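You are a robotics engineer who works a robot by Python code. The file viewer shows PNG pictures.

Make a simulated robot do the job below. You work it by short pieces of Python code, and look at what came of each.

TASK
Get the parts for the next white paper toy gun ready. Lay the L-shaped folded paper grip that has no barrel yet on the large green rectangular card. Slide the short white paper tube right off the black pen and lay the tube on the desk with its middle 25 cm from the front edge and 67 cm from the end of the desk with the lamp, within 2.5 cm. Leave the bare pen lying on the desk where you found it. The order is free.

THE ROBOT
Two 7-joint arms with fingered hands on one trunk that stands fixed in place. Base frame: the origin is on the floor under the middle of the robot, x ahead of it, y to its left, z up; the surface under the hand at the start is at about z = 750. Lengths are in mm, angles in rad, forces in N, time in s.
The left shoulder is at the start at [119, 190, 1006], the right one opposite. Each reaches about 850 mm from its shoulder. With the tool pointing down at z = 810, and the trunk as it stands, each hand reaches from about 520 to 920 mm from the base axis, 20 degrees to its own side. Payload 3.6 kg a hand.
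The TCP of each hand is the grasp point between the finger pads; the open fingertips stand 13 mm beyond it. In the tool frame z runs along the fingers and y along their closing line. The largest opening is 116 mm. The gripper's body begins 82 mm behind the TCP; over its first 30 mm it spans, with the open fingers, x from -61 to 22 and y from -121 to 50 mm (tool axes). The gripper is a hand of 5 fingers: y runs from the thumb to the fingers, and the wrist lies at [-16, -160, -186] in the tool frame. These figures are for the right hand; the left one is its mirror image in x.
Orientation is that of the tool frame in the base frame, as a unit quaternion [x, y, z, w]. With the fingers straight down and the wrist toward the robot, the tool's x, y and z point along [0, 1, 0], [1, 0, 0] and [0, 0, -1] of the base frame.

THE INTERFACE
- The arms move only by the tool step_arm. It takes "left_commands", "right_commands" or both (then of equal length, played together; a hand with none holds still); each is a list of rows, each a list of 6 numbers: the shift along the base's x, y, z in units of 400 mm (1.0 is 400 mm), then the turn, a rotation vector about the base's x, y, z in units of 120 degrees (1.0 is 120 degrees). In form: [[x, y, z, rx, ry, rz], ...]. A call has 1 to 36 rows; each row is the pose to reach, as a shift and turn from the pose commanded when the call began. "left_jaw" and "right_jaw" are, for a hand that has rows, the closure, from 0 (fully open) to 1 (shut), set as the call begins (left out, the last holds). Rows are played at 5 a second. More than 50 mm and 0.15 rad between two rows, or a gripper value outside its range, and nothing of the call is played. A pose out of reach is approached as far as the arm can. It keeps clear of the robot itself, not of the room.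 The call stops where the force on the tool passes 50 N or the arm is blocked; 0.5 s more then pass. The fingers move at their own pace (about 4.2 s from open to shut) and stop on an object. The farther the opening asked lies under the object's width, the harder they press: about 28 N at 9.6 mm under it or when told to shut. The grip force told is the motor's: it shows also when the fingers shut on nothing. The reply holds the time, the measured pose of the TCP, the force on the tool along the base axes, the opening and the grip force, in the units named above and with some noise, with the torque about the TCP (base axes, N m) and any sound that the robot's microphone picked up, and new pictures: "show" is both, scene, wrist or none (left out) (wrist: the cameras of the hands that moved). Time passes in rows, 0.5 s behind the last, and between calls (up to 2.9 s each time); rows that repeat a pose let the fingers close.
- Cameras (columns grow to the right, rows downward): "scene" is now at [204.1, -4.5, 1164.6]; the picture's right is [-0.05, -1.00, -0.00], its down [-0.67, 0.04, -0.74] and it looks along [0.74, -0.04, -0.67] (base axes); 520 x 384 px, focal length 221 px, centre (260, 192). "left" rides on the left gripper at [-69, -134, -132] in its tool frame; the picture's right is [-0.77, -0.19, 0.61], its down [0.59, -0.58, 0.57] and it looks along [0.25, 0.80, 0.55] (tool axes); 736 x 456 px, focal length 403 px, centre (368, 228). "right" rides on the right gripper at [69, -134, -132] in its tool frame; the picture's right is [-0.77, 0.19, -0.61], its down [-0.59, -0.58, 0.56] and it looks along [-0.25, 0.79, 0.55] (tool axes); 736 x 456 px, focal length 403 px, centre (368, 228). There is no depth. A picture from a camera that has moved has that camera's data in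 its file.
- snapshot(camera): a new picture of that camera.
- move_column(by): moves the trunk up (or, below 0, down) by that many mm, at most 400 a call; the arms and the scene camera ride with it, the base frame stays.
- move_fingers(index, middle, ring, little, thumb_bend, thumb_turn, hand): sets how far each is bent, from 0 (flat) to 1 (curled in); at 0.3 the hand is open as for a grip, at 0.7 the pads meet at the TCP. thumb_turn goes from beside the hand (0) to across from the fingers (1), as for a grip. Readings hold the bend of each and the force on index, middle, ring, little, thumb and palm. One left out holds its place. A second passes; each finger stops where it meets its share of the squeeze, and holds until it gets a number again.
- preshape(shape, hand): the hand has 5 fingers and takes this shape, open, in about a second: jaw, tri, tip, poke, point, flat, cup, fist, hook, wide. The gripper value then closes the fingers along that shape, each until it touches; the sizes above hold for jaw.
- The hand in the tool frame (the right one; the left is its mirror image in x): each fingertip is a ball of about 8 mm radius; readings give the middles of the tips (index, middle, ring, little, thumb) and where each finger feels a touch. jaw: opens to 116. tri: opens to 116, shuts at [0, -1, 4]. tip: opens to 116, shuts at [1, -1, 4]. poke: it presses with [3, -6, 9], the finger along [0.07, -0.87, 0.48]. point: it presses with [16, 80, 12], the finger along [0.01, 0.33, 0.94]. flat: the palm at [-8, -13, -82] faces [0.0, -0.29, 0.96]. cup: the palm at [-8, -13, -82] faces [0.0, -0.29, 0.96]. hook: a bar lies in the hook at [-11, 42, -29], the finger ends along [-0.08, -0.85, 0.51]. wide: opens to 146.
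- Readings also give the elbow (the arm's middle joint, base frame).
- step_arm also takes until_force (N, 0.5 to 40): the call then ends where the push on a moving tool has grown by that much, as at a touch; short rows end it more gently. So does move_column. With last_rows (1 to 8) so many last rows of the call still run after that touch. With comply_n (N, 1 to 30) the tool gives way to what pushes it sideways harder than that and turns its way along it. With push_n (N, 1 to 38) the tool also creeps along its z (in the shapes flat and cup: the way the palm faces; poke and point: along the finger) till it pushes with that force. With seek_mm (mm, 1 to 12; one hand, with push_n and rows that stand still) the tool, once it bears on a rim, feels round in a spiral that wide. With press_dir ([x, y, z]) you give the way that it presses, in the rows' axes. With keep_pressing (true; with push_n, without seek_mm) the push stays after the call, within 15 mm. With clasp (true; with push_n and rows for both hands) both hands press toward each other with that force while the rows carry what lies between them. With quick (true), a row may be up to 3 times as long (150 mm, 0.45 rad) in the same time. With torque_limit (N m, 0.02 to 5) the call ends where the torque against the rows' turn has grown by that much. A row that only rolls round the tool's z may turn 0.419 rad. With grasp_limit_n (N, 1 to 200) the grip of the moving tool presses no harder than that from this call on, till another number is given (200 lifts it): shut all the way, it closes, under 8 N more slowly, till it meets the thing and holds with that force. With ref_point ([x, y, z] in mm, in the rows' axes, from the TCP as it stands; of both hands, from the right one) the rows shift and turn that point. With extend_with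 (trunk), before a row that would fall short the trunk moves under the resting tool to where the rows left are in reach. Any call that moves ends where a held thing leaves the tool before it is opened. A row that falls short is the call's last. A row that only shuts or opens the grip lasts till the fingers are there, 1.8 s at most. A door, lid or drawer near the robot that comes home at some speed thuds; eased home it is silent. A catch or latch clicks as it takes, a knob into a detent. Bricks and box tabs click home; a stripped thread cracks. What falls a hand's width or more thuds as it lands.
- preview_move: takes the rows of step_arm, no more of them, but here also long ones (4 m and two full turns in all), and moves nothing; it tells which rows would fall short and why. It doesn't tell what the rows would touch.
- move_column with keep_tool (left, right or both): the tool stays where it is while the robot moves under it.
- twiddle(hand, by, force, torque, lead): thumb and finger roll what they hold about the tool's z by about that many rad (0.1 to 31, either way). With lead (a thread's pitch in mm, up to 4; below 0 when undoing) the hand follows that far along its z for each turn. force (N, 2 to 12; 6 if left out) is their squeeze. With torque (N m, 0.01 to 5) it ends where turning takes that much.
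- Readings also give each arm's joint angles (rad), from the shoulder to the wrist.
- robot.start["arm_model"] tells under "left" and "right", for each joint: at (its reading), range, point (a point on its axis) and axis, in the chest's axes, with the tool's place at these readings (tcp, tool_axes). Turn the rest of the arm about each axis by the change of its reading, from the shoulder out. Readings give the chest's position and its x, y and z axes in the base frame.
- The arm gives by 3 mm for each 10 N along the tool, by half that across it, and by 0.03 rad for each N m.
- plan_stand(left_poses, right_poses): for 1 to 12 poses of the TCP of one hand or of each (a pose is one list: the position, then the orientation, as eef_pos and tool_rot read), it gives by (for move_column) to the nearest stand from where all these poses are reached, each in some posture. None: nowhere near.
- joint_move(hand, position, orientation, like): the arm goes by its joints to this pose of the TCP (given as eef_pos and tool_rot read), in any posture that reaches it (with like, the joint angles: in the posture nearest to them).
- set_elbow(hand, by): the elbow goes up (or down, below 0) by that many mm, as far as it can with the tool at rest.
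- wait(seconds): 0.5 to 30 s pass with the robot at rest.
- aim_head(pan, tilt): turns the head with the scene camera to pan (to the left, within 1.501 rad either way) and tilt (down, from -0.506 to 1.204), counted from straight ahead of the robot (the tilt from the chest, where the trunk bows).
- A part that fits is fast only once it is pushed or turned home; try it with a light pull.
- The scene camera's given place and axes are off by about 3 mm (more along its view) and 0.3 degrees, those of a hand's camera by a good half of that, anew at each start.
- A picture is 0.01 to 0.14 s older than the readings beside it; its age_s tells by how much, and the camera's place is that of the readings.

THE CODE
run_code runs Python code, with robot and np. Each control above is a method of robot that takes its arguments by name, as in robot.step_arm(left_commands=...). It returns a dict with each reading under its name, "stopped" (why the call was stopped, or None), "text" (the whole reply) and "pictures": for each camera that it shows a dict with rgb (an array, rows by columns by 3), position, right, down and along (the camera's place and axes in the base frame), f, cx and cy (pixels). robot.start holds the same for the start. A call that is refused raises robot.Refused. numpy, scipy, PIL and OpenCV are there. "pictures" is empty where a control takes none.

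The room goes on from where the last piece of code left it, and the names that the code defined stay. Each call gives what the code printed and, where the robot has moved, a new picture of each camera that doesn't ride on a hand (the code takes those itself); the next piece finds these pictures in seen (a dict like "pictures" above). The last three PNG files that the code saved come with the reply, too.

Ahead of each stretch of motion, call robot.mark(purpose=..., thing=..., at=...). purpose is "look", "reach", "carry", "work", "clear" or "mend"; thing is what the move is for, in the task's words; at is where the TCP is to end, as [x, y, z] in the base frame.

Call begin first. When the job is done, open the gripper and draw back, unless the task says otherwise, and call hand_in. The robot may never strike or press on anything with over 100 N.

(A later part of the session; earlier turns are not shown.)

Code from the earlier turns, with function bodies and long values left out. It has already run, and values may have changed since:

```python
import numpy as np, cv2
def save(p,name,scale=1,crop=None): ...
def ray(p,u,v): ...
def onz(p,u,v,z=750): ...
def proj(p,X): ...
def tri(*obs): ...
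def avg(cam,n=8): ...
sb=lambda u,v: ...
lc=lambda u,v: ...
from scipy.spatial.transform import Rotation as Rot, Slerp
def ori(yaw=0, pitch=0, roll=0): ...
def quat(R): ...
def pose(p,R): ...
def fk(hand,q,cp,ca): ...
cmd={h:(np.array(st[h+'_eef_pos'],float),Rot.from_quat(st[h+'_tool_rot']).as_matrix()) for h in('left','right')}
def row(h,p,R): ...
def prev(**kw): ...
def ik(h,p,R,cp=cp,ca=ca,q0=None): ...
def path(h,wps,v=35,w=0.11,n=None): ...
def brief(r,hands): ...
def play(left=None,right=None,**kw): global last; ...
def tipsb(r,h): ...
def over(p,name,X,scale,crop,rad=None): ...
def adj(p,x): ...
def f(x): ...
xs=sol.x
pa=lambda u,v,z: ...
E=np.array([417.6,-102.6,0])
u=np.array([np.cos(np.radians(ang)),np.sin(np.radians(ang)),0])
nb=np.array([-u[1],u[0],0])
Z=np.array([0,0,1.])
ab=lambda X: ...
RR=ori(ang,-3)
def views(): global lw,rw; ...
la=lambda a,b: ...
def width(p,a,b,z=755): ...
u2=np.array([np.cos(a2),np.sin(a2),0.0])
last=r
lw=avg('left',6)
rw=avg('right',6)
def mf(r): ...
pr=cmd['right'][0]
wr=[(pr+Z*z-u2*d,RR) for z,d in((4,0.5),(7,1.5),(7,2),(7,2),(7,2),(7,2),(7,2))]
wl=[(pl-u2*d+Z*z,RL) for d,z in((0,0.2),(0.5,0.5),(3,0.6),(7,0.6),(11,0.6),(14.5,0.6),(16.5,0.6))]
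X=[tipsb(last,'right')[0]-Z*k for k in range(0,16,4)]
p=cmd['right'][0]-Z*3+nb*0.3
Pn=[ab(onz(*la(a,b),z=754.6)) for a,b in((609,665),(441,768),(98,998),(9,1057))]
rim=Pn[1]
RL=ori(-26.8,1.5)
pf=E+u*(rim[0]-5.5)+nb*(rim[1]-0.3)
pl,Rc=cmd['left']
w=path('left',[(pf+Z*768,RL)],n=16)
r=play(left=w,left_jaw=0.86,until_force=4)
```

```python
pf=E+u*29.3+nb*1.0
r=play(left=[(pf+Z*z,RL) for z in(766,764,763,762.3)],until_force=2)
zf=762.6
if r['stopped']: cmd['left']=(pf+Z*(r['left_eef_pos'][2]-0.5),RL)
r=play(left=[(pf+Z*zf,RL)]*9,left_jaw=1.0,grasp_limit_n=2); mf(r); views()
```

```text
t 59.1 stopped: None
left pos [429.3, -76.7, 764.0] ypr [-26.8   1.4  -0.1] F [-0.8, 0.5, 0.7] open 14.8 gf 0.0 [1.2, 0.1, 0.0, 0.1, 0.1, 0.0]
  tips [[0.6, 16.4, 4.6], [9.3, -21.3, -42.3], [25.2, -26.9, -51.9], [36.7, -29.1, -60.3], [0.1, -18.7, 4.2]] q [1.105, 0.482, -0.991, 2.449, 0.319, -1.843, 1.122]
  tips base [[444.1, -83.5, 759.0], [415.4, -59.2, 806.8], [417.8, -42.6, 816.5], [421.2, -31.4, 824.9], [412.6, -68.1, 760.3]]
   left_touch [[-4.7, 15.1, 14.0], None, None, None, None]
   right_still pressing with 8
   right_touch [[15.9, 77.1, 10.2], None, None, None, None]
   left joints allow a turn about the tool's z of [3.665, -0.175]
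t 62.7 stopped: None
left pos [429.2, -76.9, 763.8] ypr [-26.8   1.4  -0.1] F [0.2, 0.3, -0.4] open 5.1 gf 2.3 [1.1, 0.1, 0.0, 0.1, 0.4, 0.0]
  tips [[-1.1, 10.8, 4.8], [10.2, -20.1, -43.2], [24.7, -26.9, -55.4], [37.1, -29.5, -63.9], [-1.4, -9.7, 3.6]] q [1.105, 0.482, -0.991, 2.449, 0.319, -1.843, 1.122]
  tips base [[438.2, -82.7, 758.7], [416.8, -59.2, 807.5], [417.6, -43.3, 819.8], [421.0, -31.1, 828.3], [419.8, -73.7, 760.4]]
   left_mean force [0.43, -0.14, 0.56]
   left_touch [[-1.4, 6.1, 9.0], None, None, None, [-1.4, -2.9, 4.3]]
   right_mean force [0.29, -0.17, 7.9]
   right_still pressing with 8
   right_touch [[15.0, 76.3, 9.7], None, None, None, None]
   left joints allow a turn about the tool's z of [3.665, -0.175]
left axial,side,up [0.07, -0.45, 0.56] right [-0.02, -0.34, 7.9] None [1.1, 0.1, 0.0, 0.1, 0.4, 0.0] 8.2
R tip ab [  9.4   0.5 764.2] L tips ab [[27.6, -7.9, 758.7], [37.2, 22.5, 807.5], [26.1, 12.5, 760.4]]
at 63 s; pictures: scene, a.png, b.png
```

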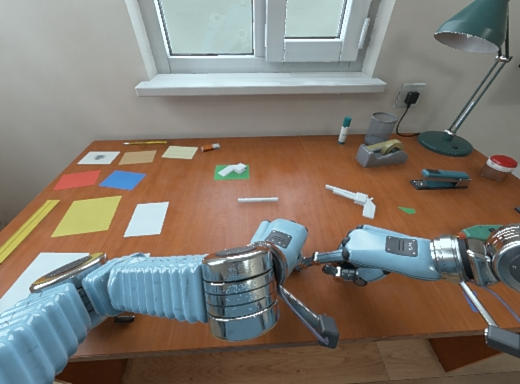

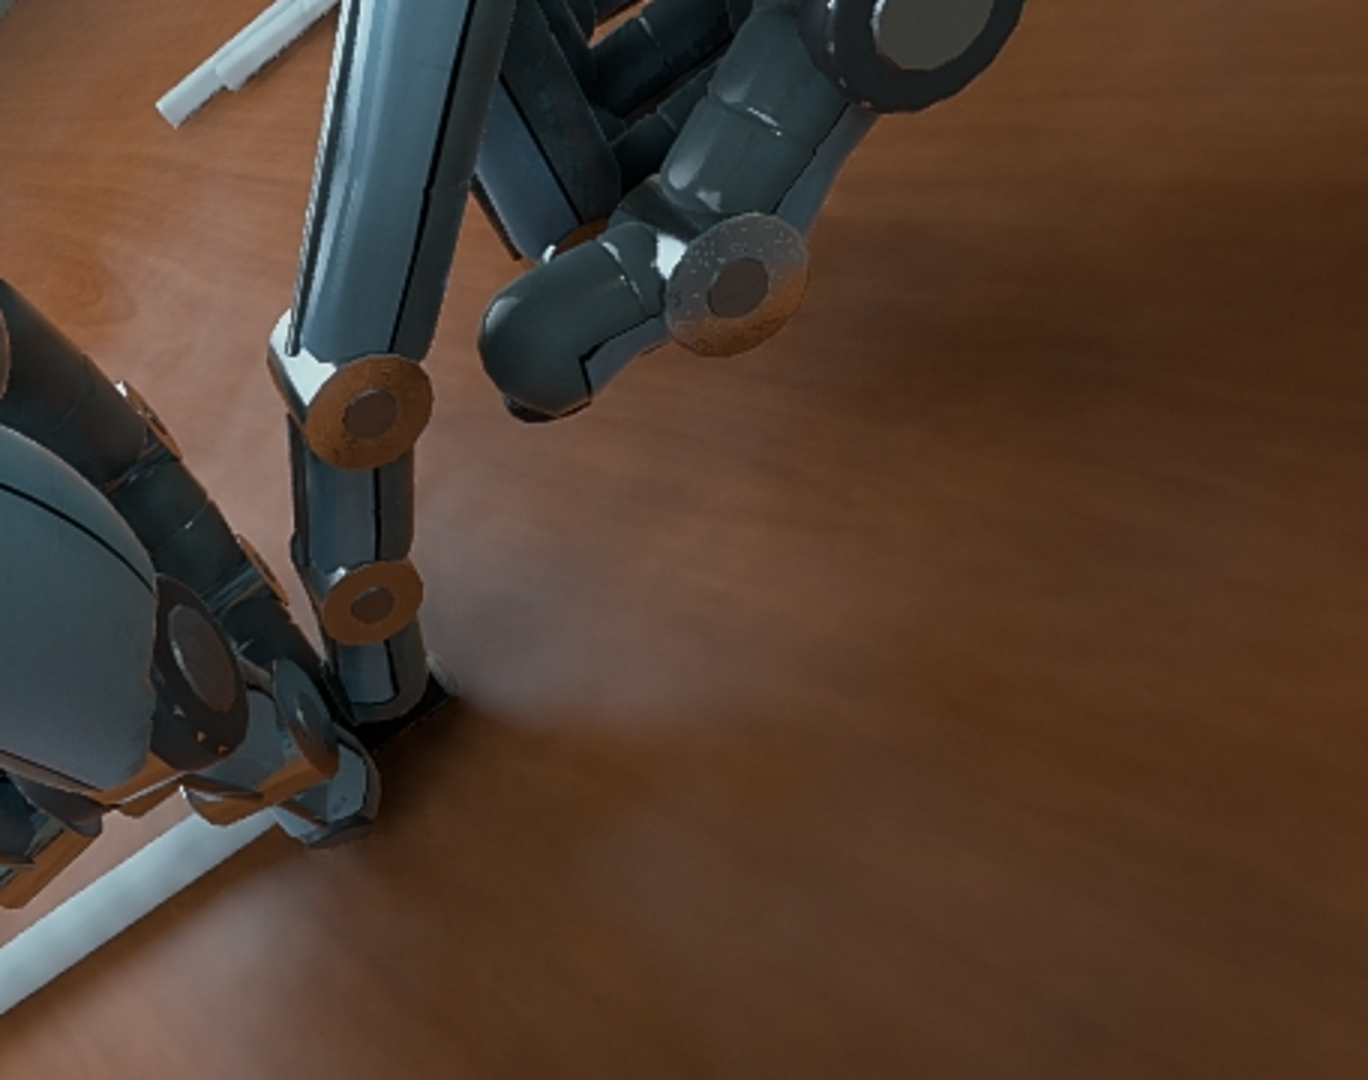

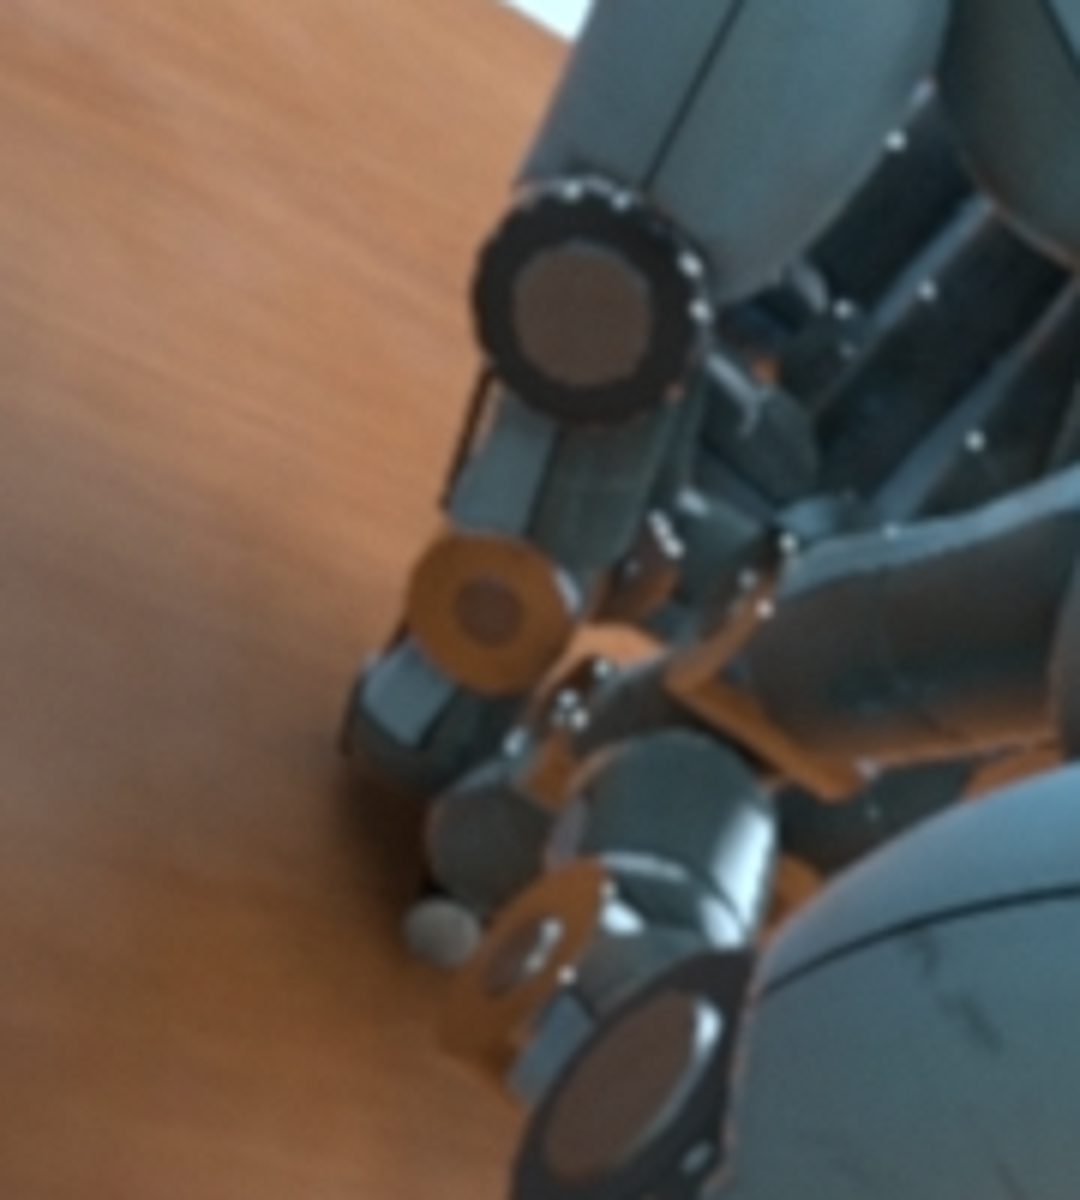

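```python
p0=pf+Z*762.6
robot.mark(purpose='work',thing='short white paper tube',at=[float(x) for x in p0+u2*120])
r=play(left=[(p0+u2*d,RL) for d in(0,0,0,2,5,8,11,14,14,14)],left_jaw=1.0,grasp_limit_n=3,until_force=7)
if 'left_mean force' in r: mf(r)
views()
```

```text
t 64.9 stopped: None
left pos [436.3, -64.5, 763.3] ypr [-26.8   1.4  -0.1] F [-1.0, -1.5, 1.5] open 5.0 gf 2.9 [1.8, 0.0, 0.1, 0.0, 2.1, 0.0]
  tips [[-2.0, 10.6, 4.3], [10.2, -20.1, -43.2], [25.8, -26.8, -57.6], [37.3, -29.3, -66.4], [-2.2, -7.0, 2.8]] q [1.086, 0.529, -0.962, 2.463, 0.342, -1.812, 1.103]
  tips base [[444.8, -71.0, 758.7], [423.9, -46.8, 807.0], [425.3, -29.9, 821.5], [428.5, -18.6, 830.3], [429.0, -63.3, 760.7]]
   left_mean force [-0.87, -1.5, 2.16]
   left_touch [[1.8, 5.2, 7.5], None, None, None, [1.1, -2.9, 6.0]]
   right_mean force [0.49, 0.81, 8.31]
   right_still pressing with 8
   right_touch [[16.0, 76.2, 10.1], None, None, None, None]
   left joints allow a turn about the tool's z of [3.84, -0.175]
left axial,side,up [-1.73, 0.1, 2.16] right [0.94, -0.07, 8.31] None [1.8, 0.0, 0.1, 0.0, 2.1, 0.0] 8.5
R tip ab [  9.8  -0.5 763.1] L tips ab [[40.9, -7.7, 758.7], [51.5, 22.5, 807.0], [39.7, 9.9, 760.7]]
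at 65 s; pictures: scene, a.png, b.png
```

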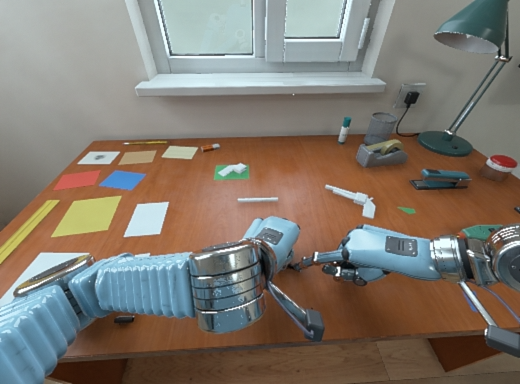

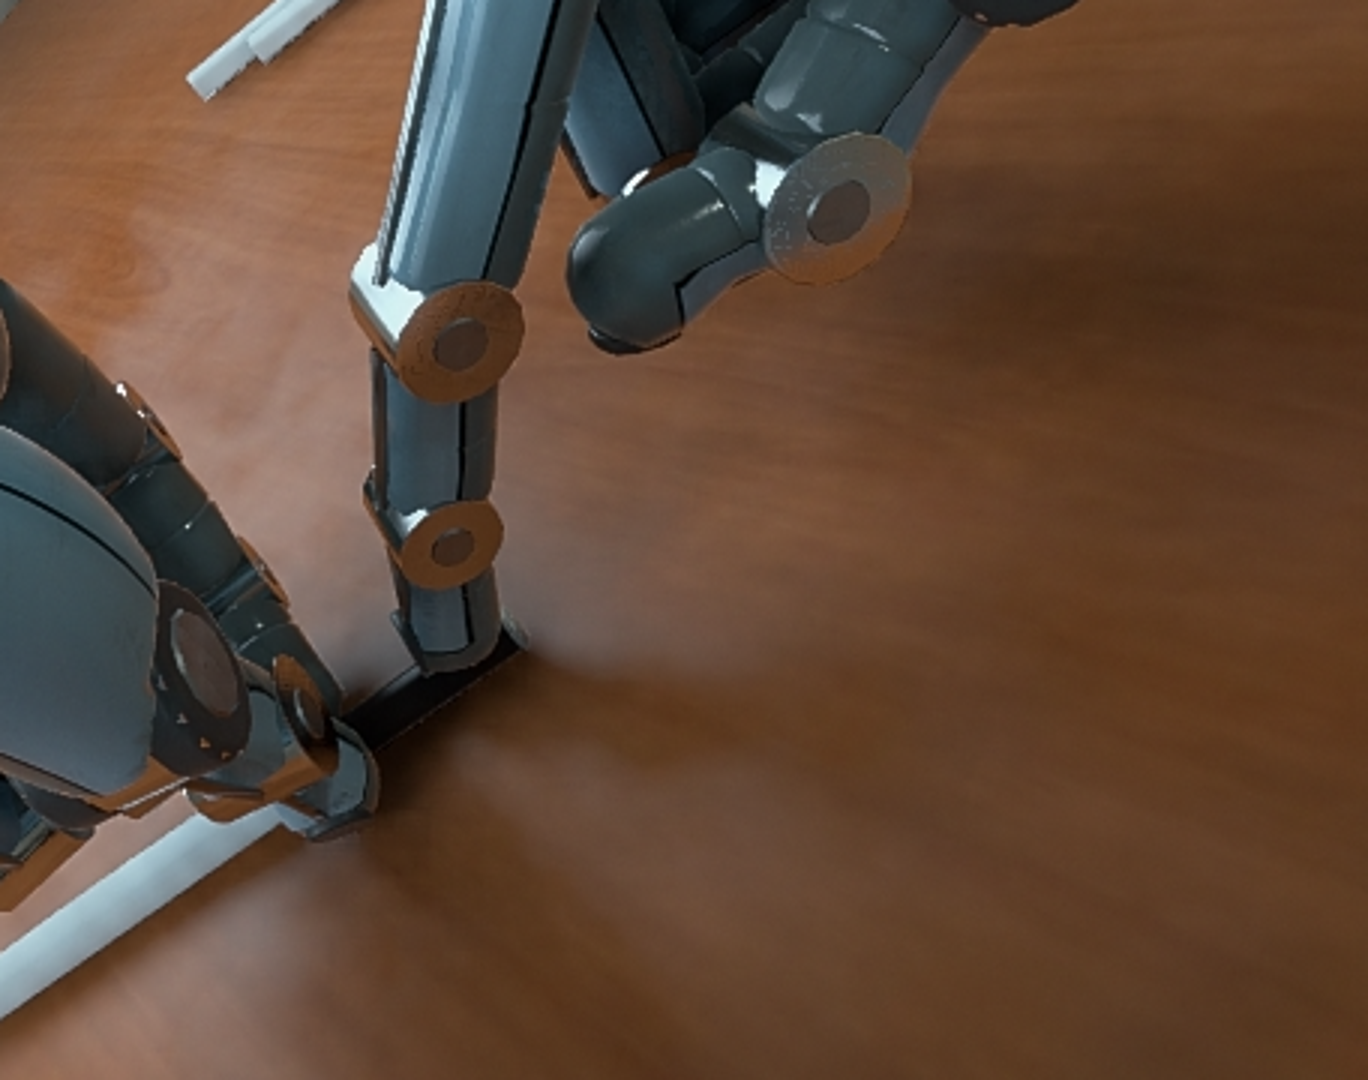

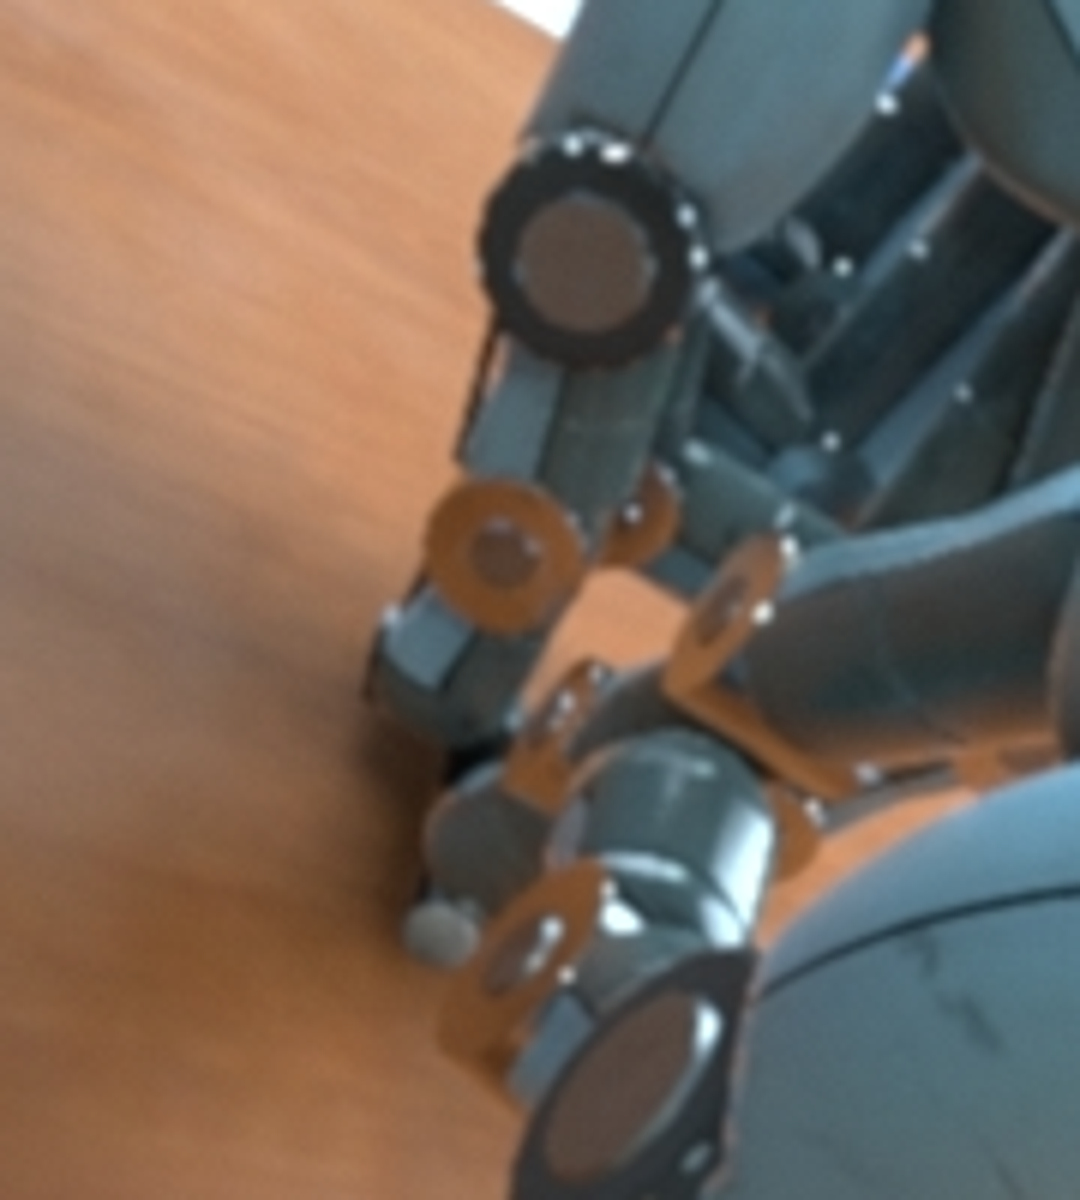

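```python
r=play(left=[(p0+u2*d,RL) for d in list(np.arange(18,95,5.))+[96]],until_force=5)
views(); save(lw,'a.png',2)
s2=adj(avg('scene',3),xs); save(s2,'c.png',8,(190,200,330,290))
```

```text
t 68.8 stopped: None
left pos [473.6, 9.2, 763.0] ypr [-26.9   1.4  -0.1] F [0.5, -0.3, 0.4] open 4.8 gf 3.2 [0.7, 0.0, 0.1, 0.0, 0.3, 0.0]
  tips [[-2.0, 8.4, 4.2], [10.2, -20.1, -43.2], [25.8, -26.8, -57.6], [37.3, -29.3, -66.4], [-2.2, -7.0, 2.8]] q [0.972, 0.824, -0.78, 2.489, 0.506, -1.569, 0.993]
  tips base [[480.1, 3.7, 758.6], [461.3, 27.0, 806.7], [462.7, 43.8, 821.2], [465.9, 55.1, 830.0], [466.3, 10.4, 760.4]]
   left_touch [[-4.6, 3.5, 7.2], None, None, None, [-2.8, -3.3, 3.6]]
   right_still pressing with 8
   right_touch [[16.1, 77.0, 9.3], None, None, None, None]
   left joints allow a turn about the tool's z of [3.84, -0.349]
R tip ab [  9.5   0.7 762.8] L tips ab [[123.3, -0.8, 758.6], [134.0, 27.2, 806.7], [122.2, 14.6, 760.4]]
at 69 s; pictures: scene, b.png, a.png, c.png
```

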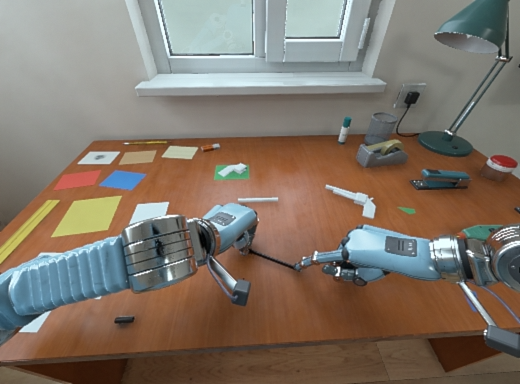

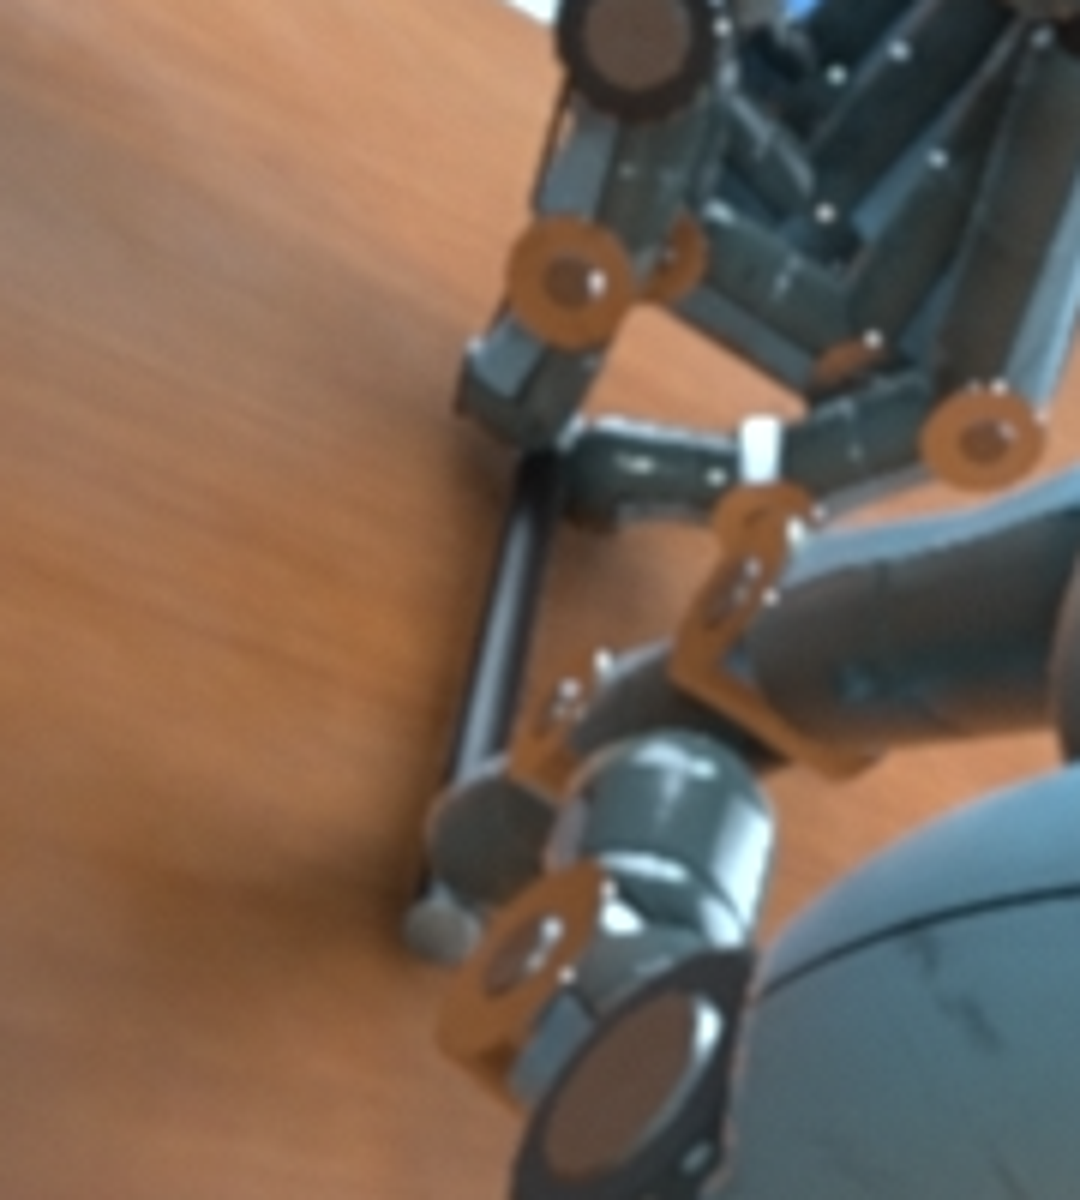

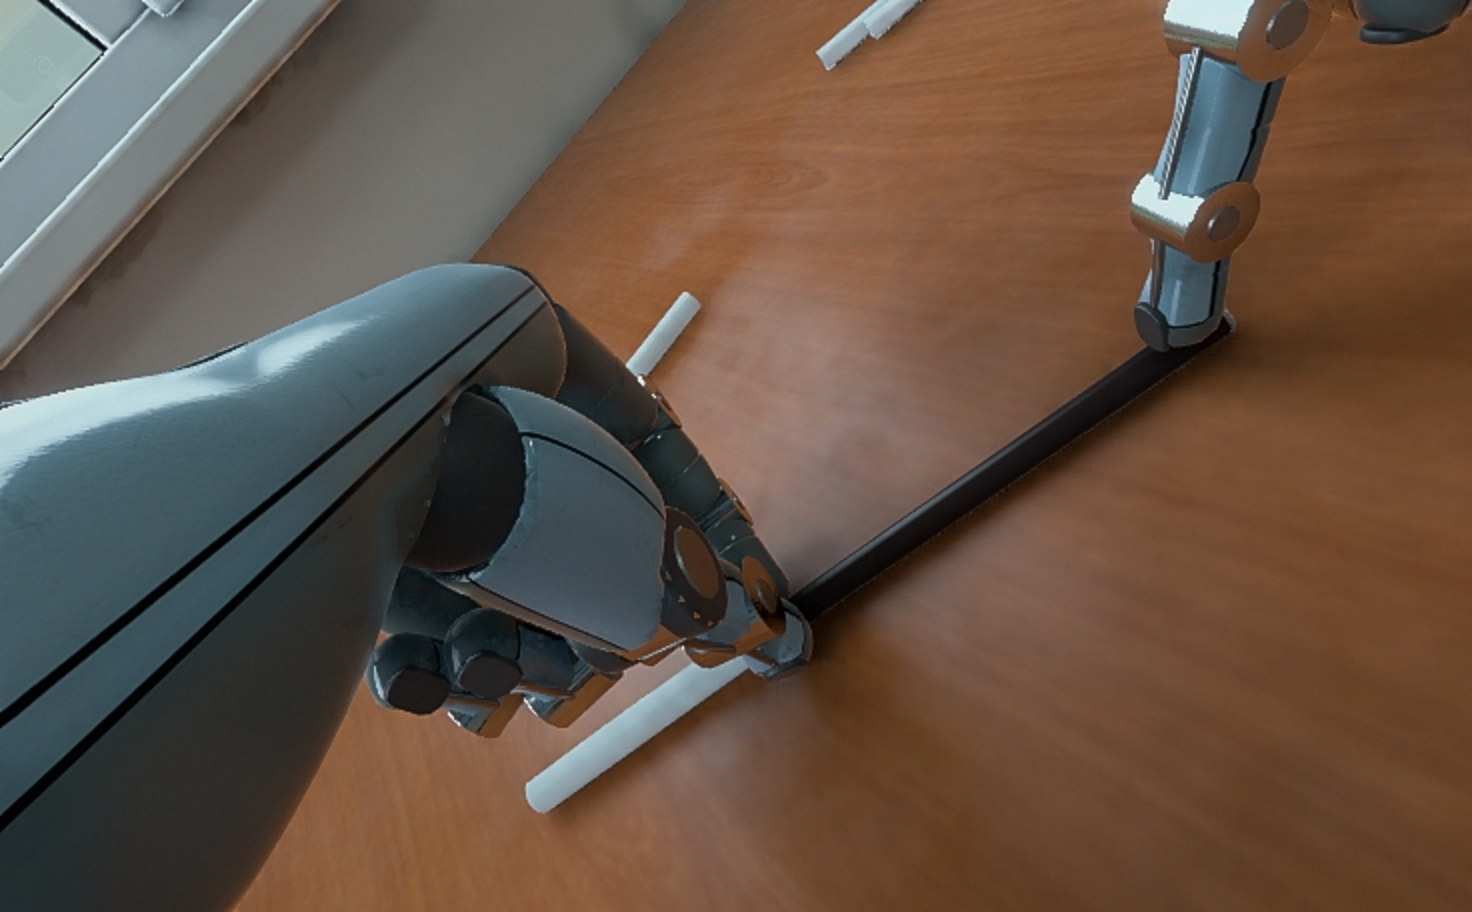

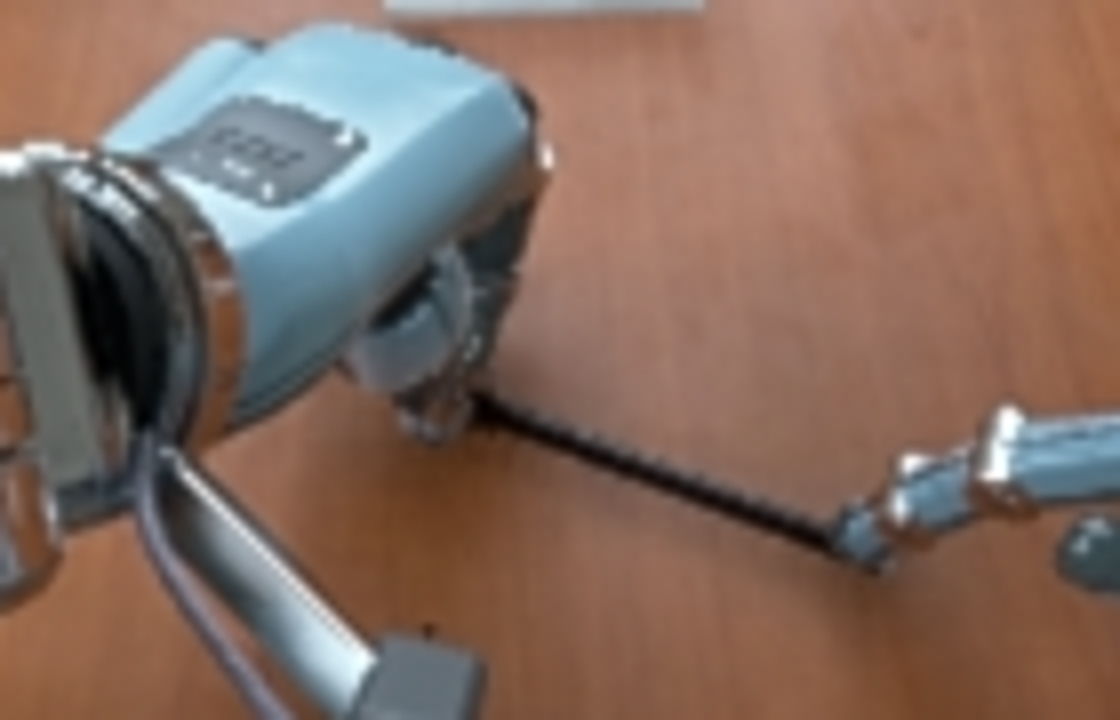

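```python
fr=onz(lw,535/2,798/2,754.65); mid=onz(lw,690/2,686/2,754.65); print(ab(fr),ab(mid),ab(onz(lw,1229/2,321/2,754)))
pm=fr-u2*39.0; pm[2]=0; print(ab(pm))
pc,Rc=cmd['left']; RL=ori(-26.8,-1); sl=Slerp([0,1],Rot.from_matrix([Rc,RL]))
robot.mark(purpose='reach',thing='short white paper tube',at=[float(pm[0]),float(pm[1]),762])
w=[(pc+Z*0.7,Rc),(pc+Z*1.5,Rc),(pc+Z*2,Rc)]
for s,z in((0.08,765.5),(0.3,766),(0.6,765.5),(0.85,764.5),(1,763),(1,762.0)):
    p=pc*(1-s)+pm*s; p[2]=z; w.append((p,sl(s).as_matrix()))
r=play(left=w,left_jaw=0.87); views(); save(lw,'a.png',3,(220,150,640,456))
```

```text
[209.   13.3 754.6] [152.2   8.5 754.6] [  1.1   0.8 754. ]
[170.1  11.1   0. ]
t 71.5 stopped: None
left pos [492.6, 49.5, 764.5] ypr [-26.9  -1.2  -0.3] F [-0.5, -0.6, 2.0] open 13.9 gf 0.1 [0.0, 0.0, 0.0, 0.0, 2.6, 0.0]
  tips [[0.4, 14.5, 3.5], [9.1, -20.8, -41.4], [24.5, -25.9, -49.7], [37.5, -28.7, -59.9], [-0.4, -16.9, 4.4]] q [0.855, 0.983, -0.675, 2.485, 0.543, -1.374, 0.925]
  tips base [[505.8, 43.2, 761.3], [477.5, 67.6, 805.4], [479.8, 83.8, 813.5], [483.1, 96.8, 823.6], [477.4, 56.7, 759.8]]
   left_touch [None, None, None, None, [-5.4, -20.9, 13.7]]
   right_still pressing with 8
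   right_touch [[15.0, 76.3, 8.5], None, None, None, None]
   left joints allow a turn about the tool's z of [3.84, -0.524]
R tip ab [  9.5  -0.8 763.4] L tips ab [[170.4, -3.1, 761.3], [177.3, 33.5, 805.4], [167.8, 28.2, 759.8]]
at 72 s; pictures: scene, b.png, a.png
```

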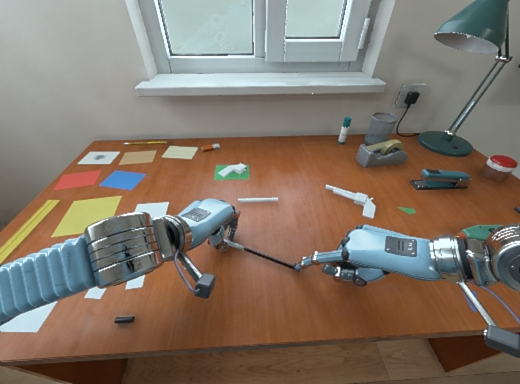

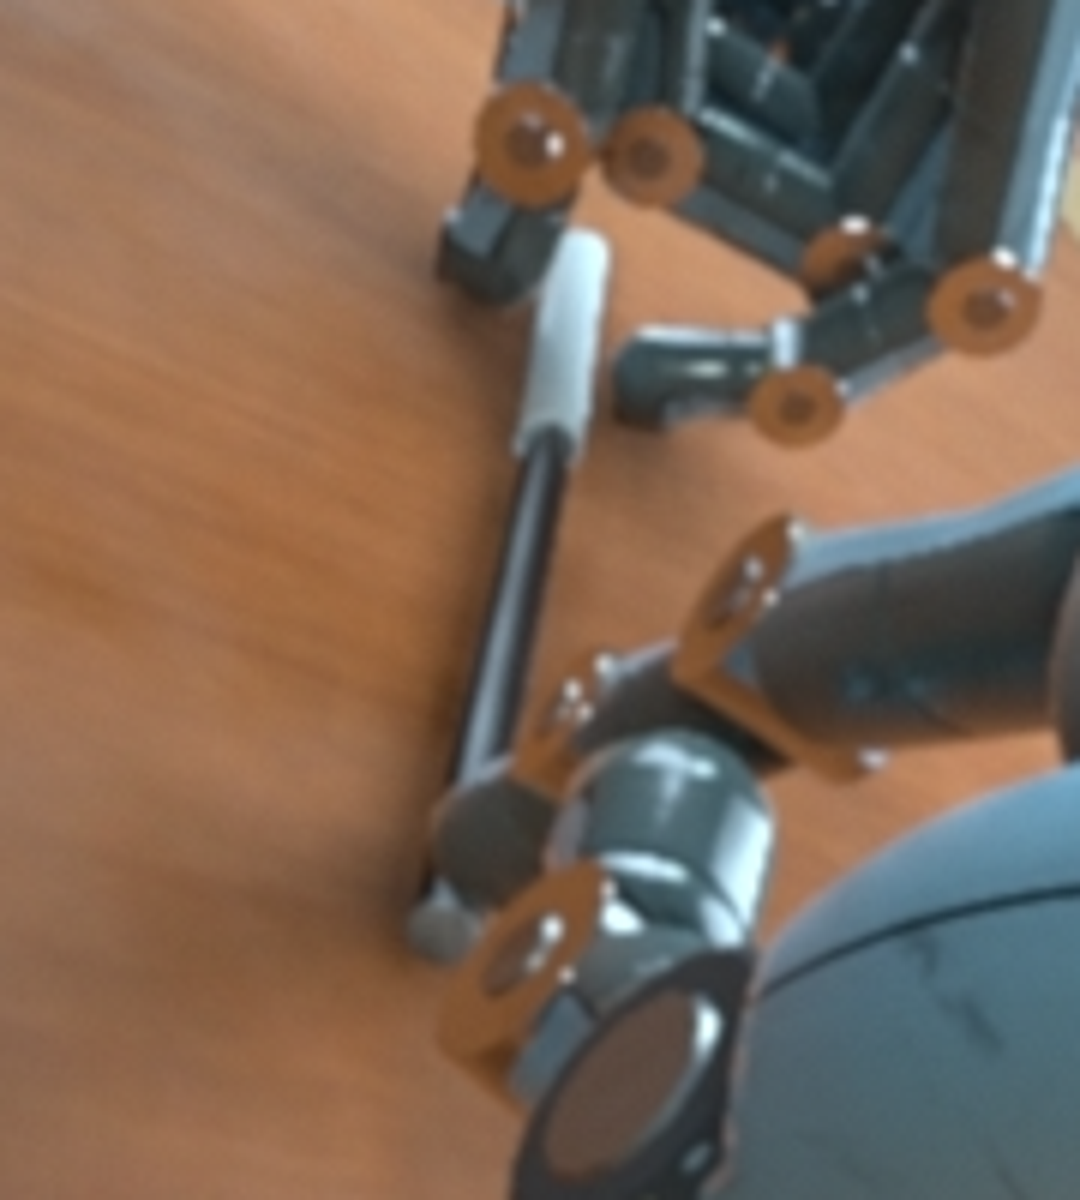

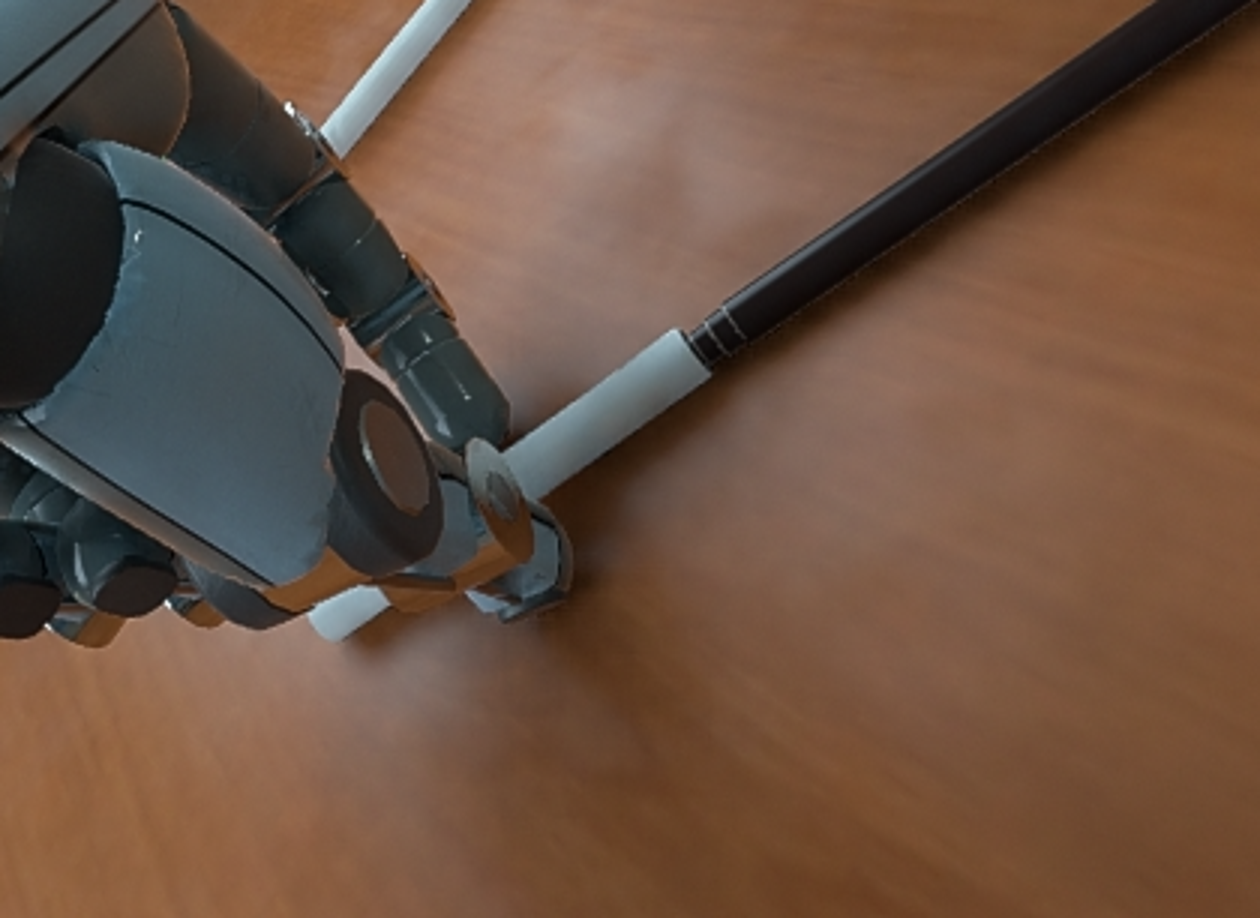

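```python
print([ab(onz(lw,220+a/3,150+b/3,754.65)).round(1).tolist() for a,b in((693,351),(320,628))], ab(last['left_eef_pos']))
RL=ori(-26.8,0.3)
pm2=pm-nb*0.8
r=play(left=[(pm2+Z*762.2,RL)]*11,left_jaw=1.0,grasp_limit_n=3); mf(r); views(); save(lw,'a.png',3,(220,150,640,456))
```

```text
[[129.1, 6.0, 754.6], [209.5, 14.8, 754.6]] [169.2  11.4 764.5]
t 74.1 stopped: None
left pos [493.2, 50.2, 764.2] ypr [-26.8  -0.   -0.2] F [0.4, 0.0, -0.1] open 5.4 gf 2.7 [1.6, 0.1, 0.1, 0.0, 1.2, 0.1]
  tips [[-0.1, 6.9, 3.8], [8.9, -21.1, -46.9], [26.6, -27.1, -57.4], [37.4, -27.7, -66.2], [-1.5, -14.1, 4.0]] q [0.873, 0.977, -0.677, 2.475, 0.567, -1.389, 0.922]
  tips base [[499.3, 47.0, 760.4], [478.4, 67.8, 811.1], [481.1, 86.3, 821.5], [485.4, 96.3, 830.3], [479.9, 55.2, 760.2]]
   left_mean force [0.0, -0.19, 0.79]
   left_touch [[-2.5, 1.1, 6.8], None, None, None, [-0.1, -7.8, 5.9]]
   right_mean force [-0.2, -0.51, 8.03]
   right_still pressing with 8
   right_touch [[14.9, 76.3, 9.0], None, None, None, None]
   left joints allow a turn about the tool's z of [3.665, -0.524]
left axial,side,up [-0.17, -0.09, 0.79] right [-0.55, -0.05, 8.03] None [1.6, 0.1, 0.1, 0.0, 1.2, 0.1] 7.8
R tip ab [  9.9   0.9 763.5] L tips ab [[170.4, 4.3, 760.4], [177.9, 32.8, 811.1], [167.8, 25.2, 760.2]]
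at 74 s; pictures: scene, b.png, a.png
```

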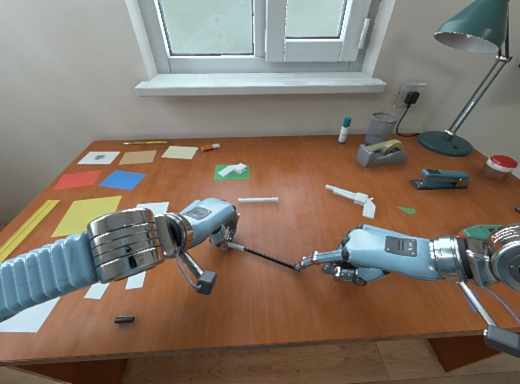

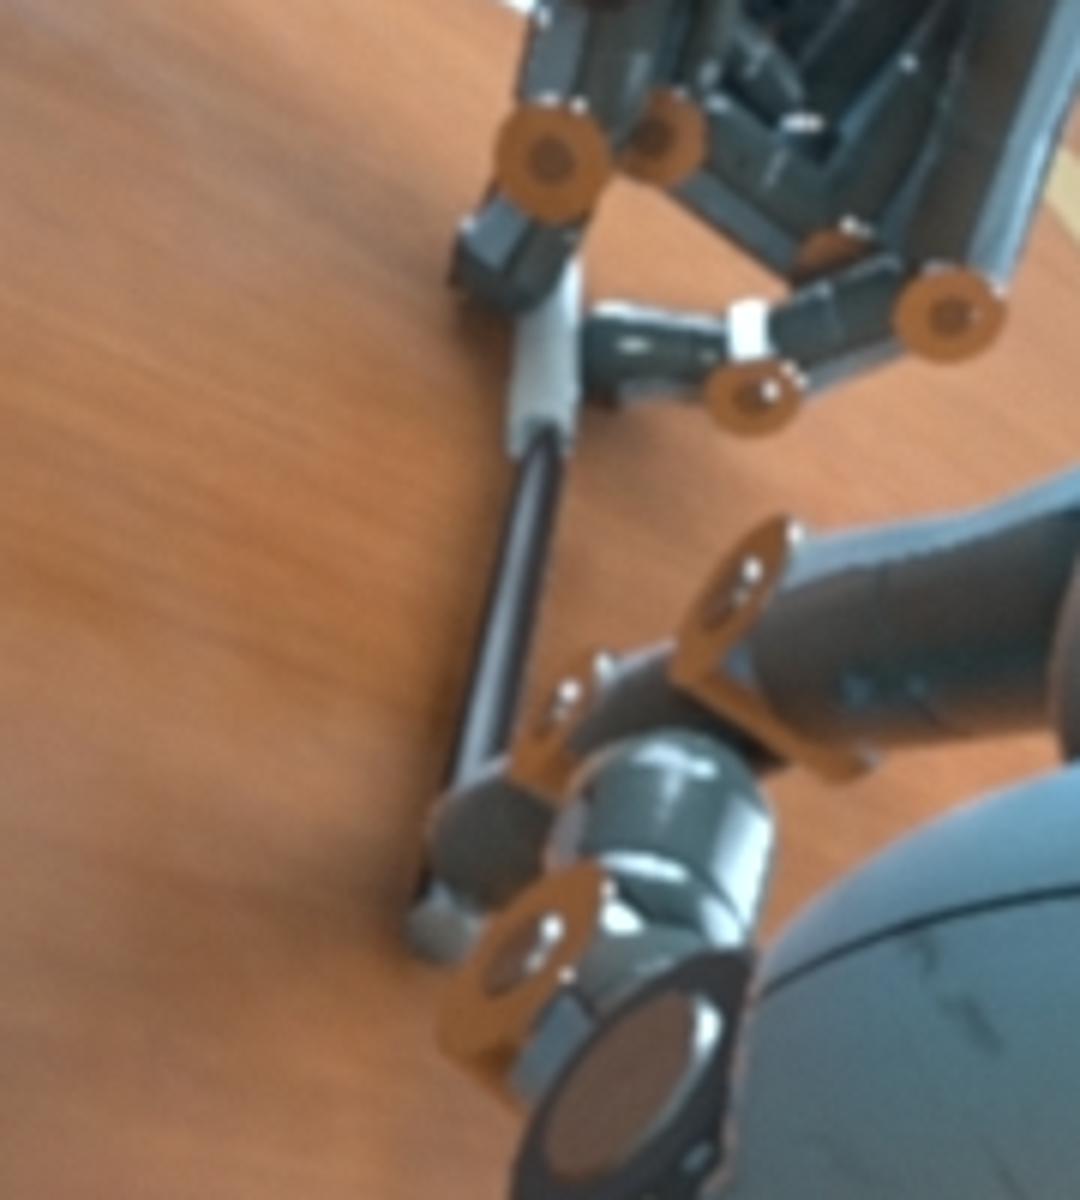

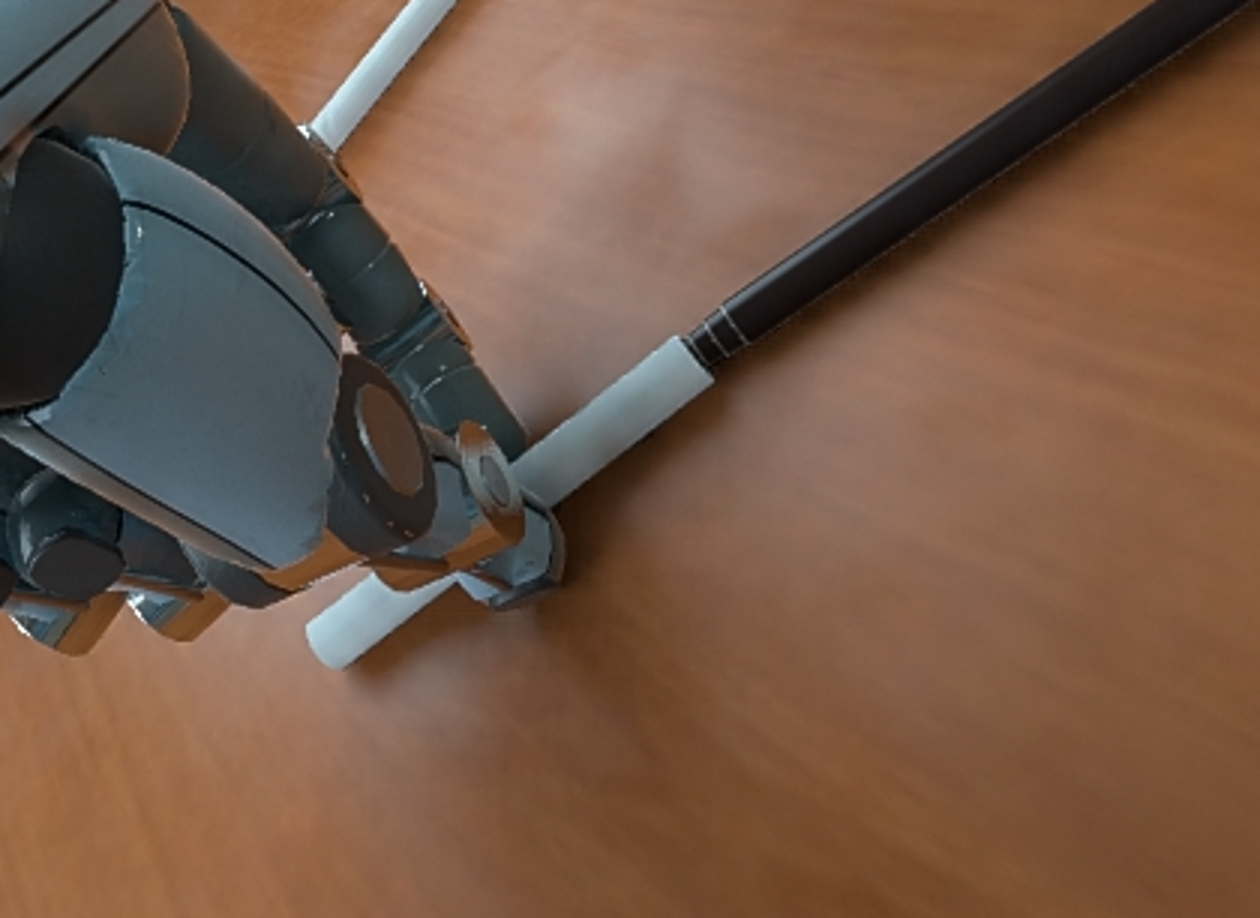

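```python
p1=pm2+Z*762.6
robot.mark(purpose='work',thing='short white paper tube',at=[float(x) for x in p1+u2*25+Z*18])
r=play(left=[(p1+u2*d+Z*z,RL) for d,z in((2,0),(6,0.2),(11,0.4),(16,0.6),(20,1),(23,3),(25,7),(25,12),(25,18))],until_force=4)
views(); save(lw,'a.png',3,(220,150,640,456)); save(rw,'b.png',5,(280,30,480,260))
```

```text
t 76.4 stopped: None
left pos [504.0, 71.4, 781.1] ypr [-26.8  -0.   -0.2] F [0.4, 0.1, 1.0] open 5.5 gf 3.2 [1.5, 0.0, 0.0, 0.1, 1.5, 0.1]
  tips [[-0.1, 6.9, 3.8], [8.9, -21.1, -46.9], [26.6, -27.1, -57.4], [37.4, -27.7, -66.2], [-0.3, -13.6, 2.8]] q [0.883, 1.079, -0.609, 2.463, 0.684, -1.323, 0.899]
  tips base [[510.1, 68.2, 777.3], [489.2, 89.0, 828.0], [491.9, 107.5, 838.4], [496.2, 117.5, 847.2], [491.7, 77.3, 778.3]]
   left_touch [[-0.8, 0.9, 6.2], None, None, None, [-1.3, -6.7, 7.0]]
   right_still pressing with 8
   right_touch [[16.5, 77.1, 8.6], None, None, None, None]
   left joints allow a turn about the tool's z of [3.665, -0.524]
R tip ab [  9.7   0.8 763.4] L tips ab [[194.2, 5.6, 777.3], [201.7, 34.1, 828.0], [192.8, 26.1, 778.3]]
at 76 s; pictures: scene, a.png, b.png
```

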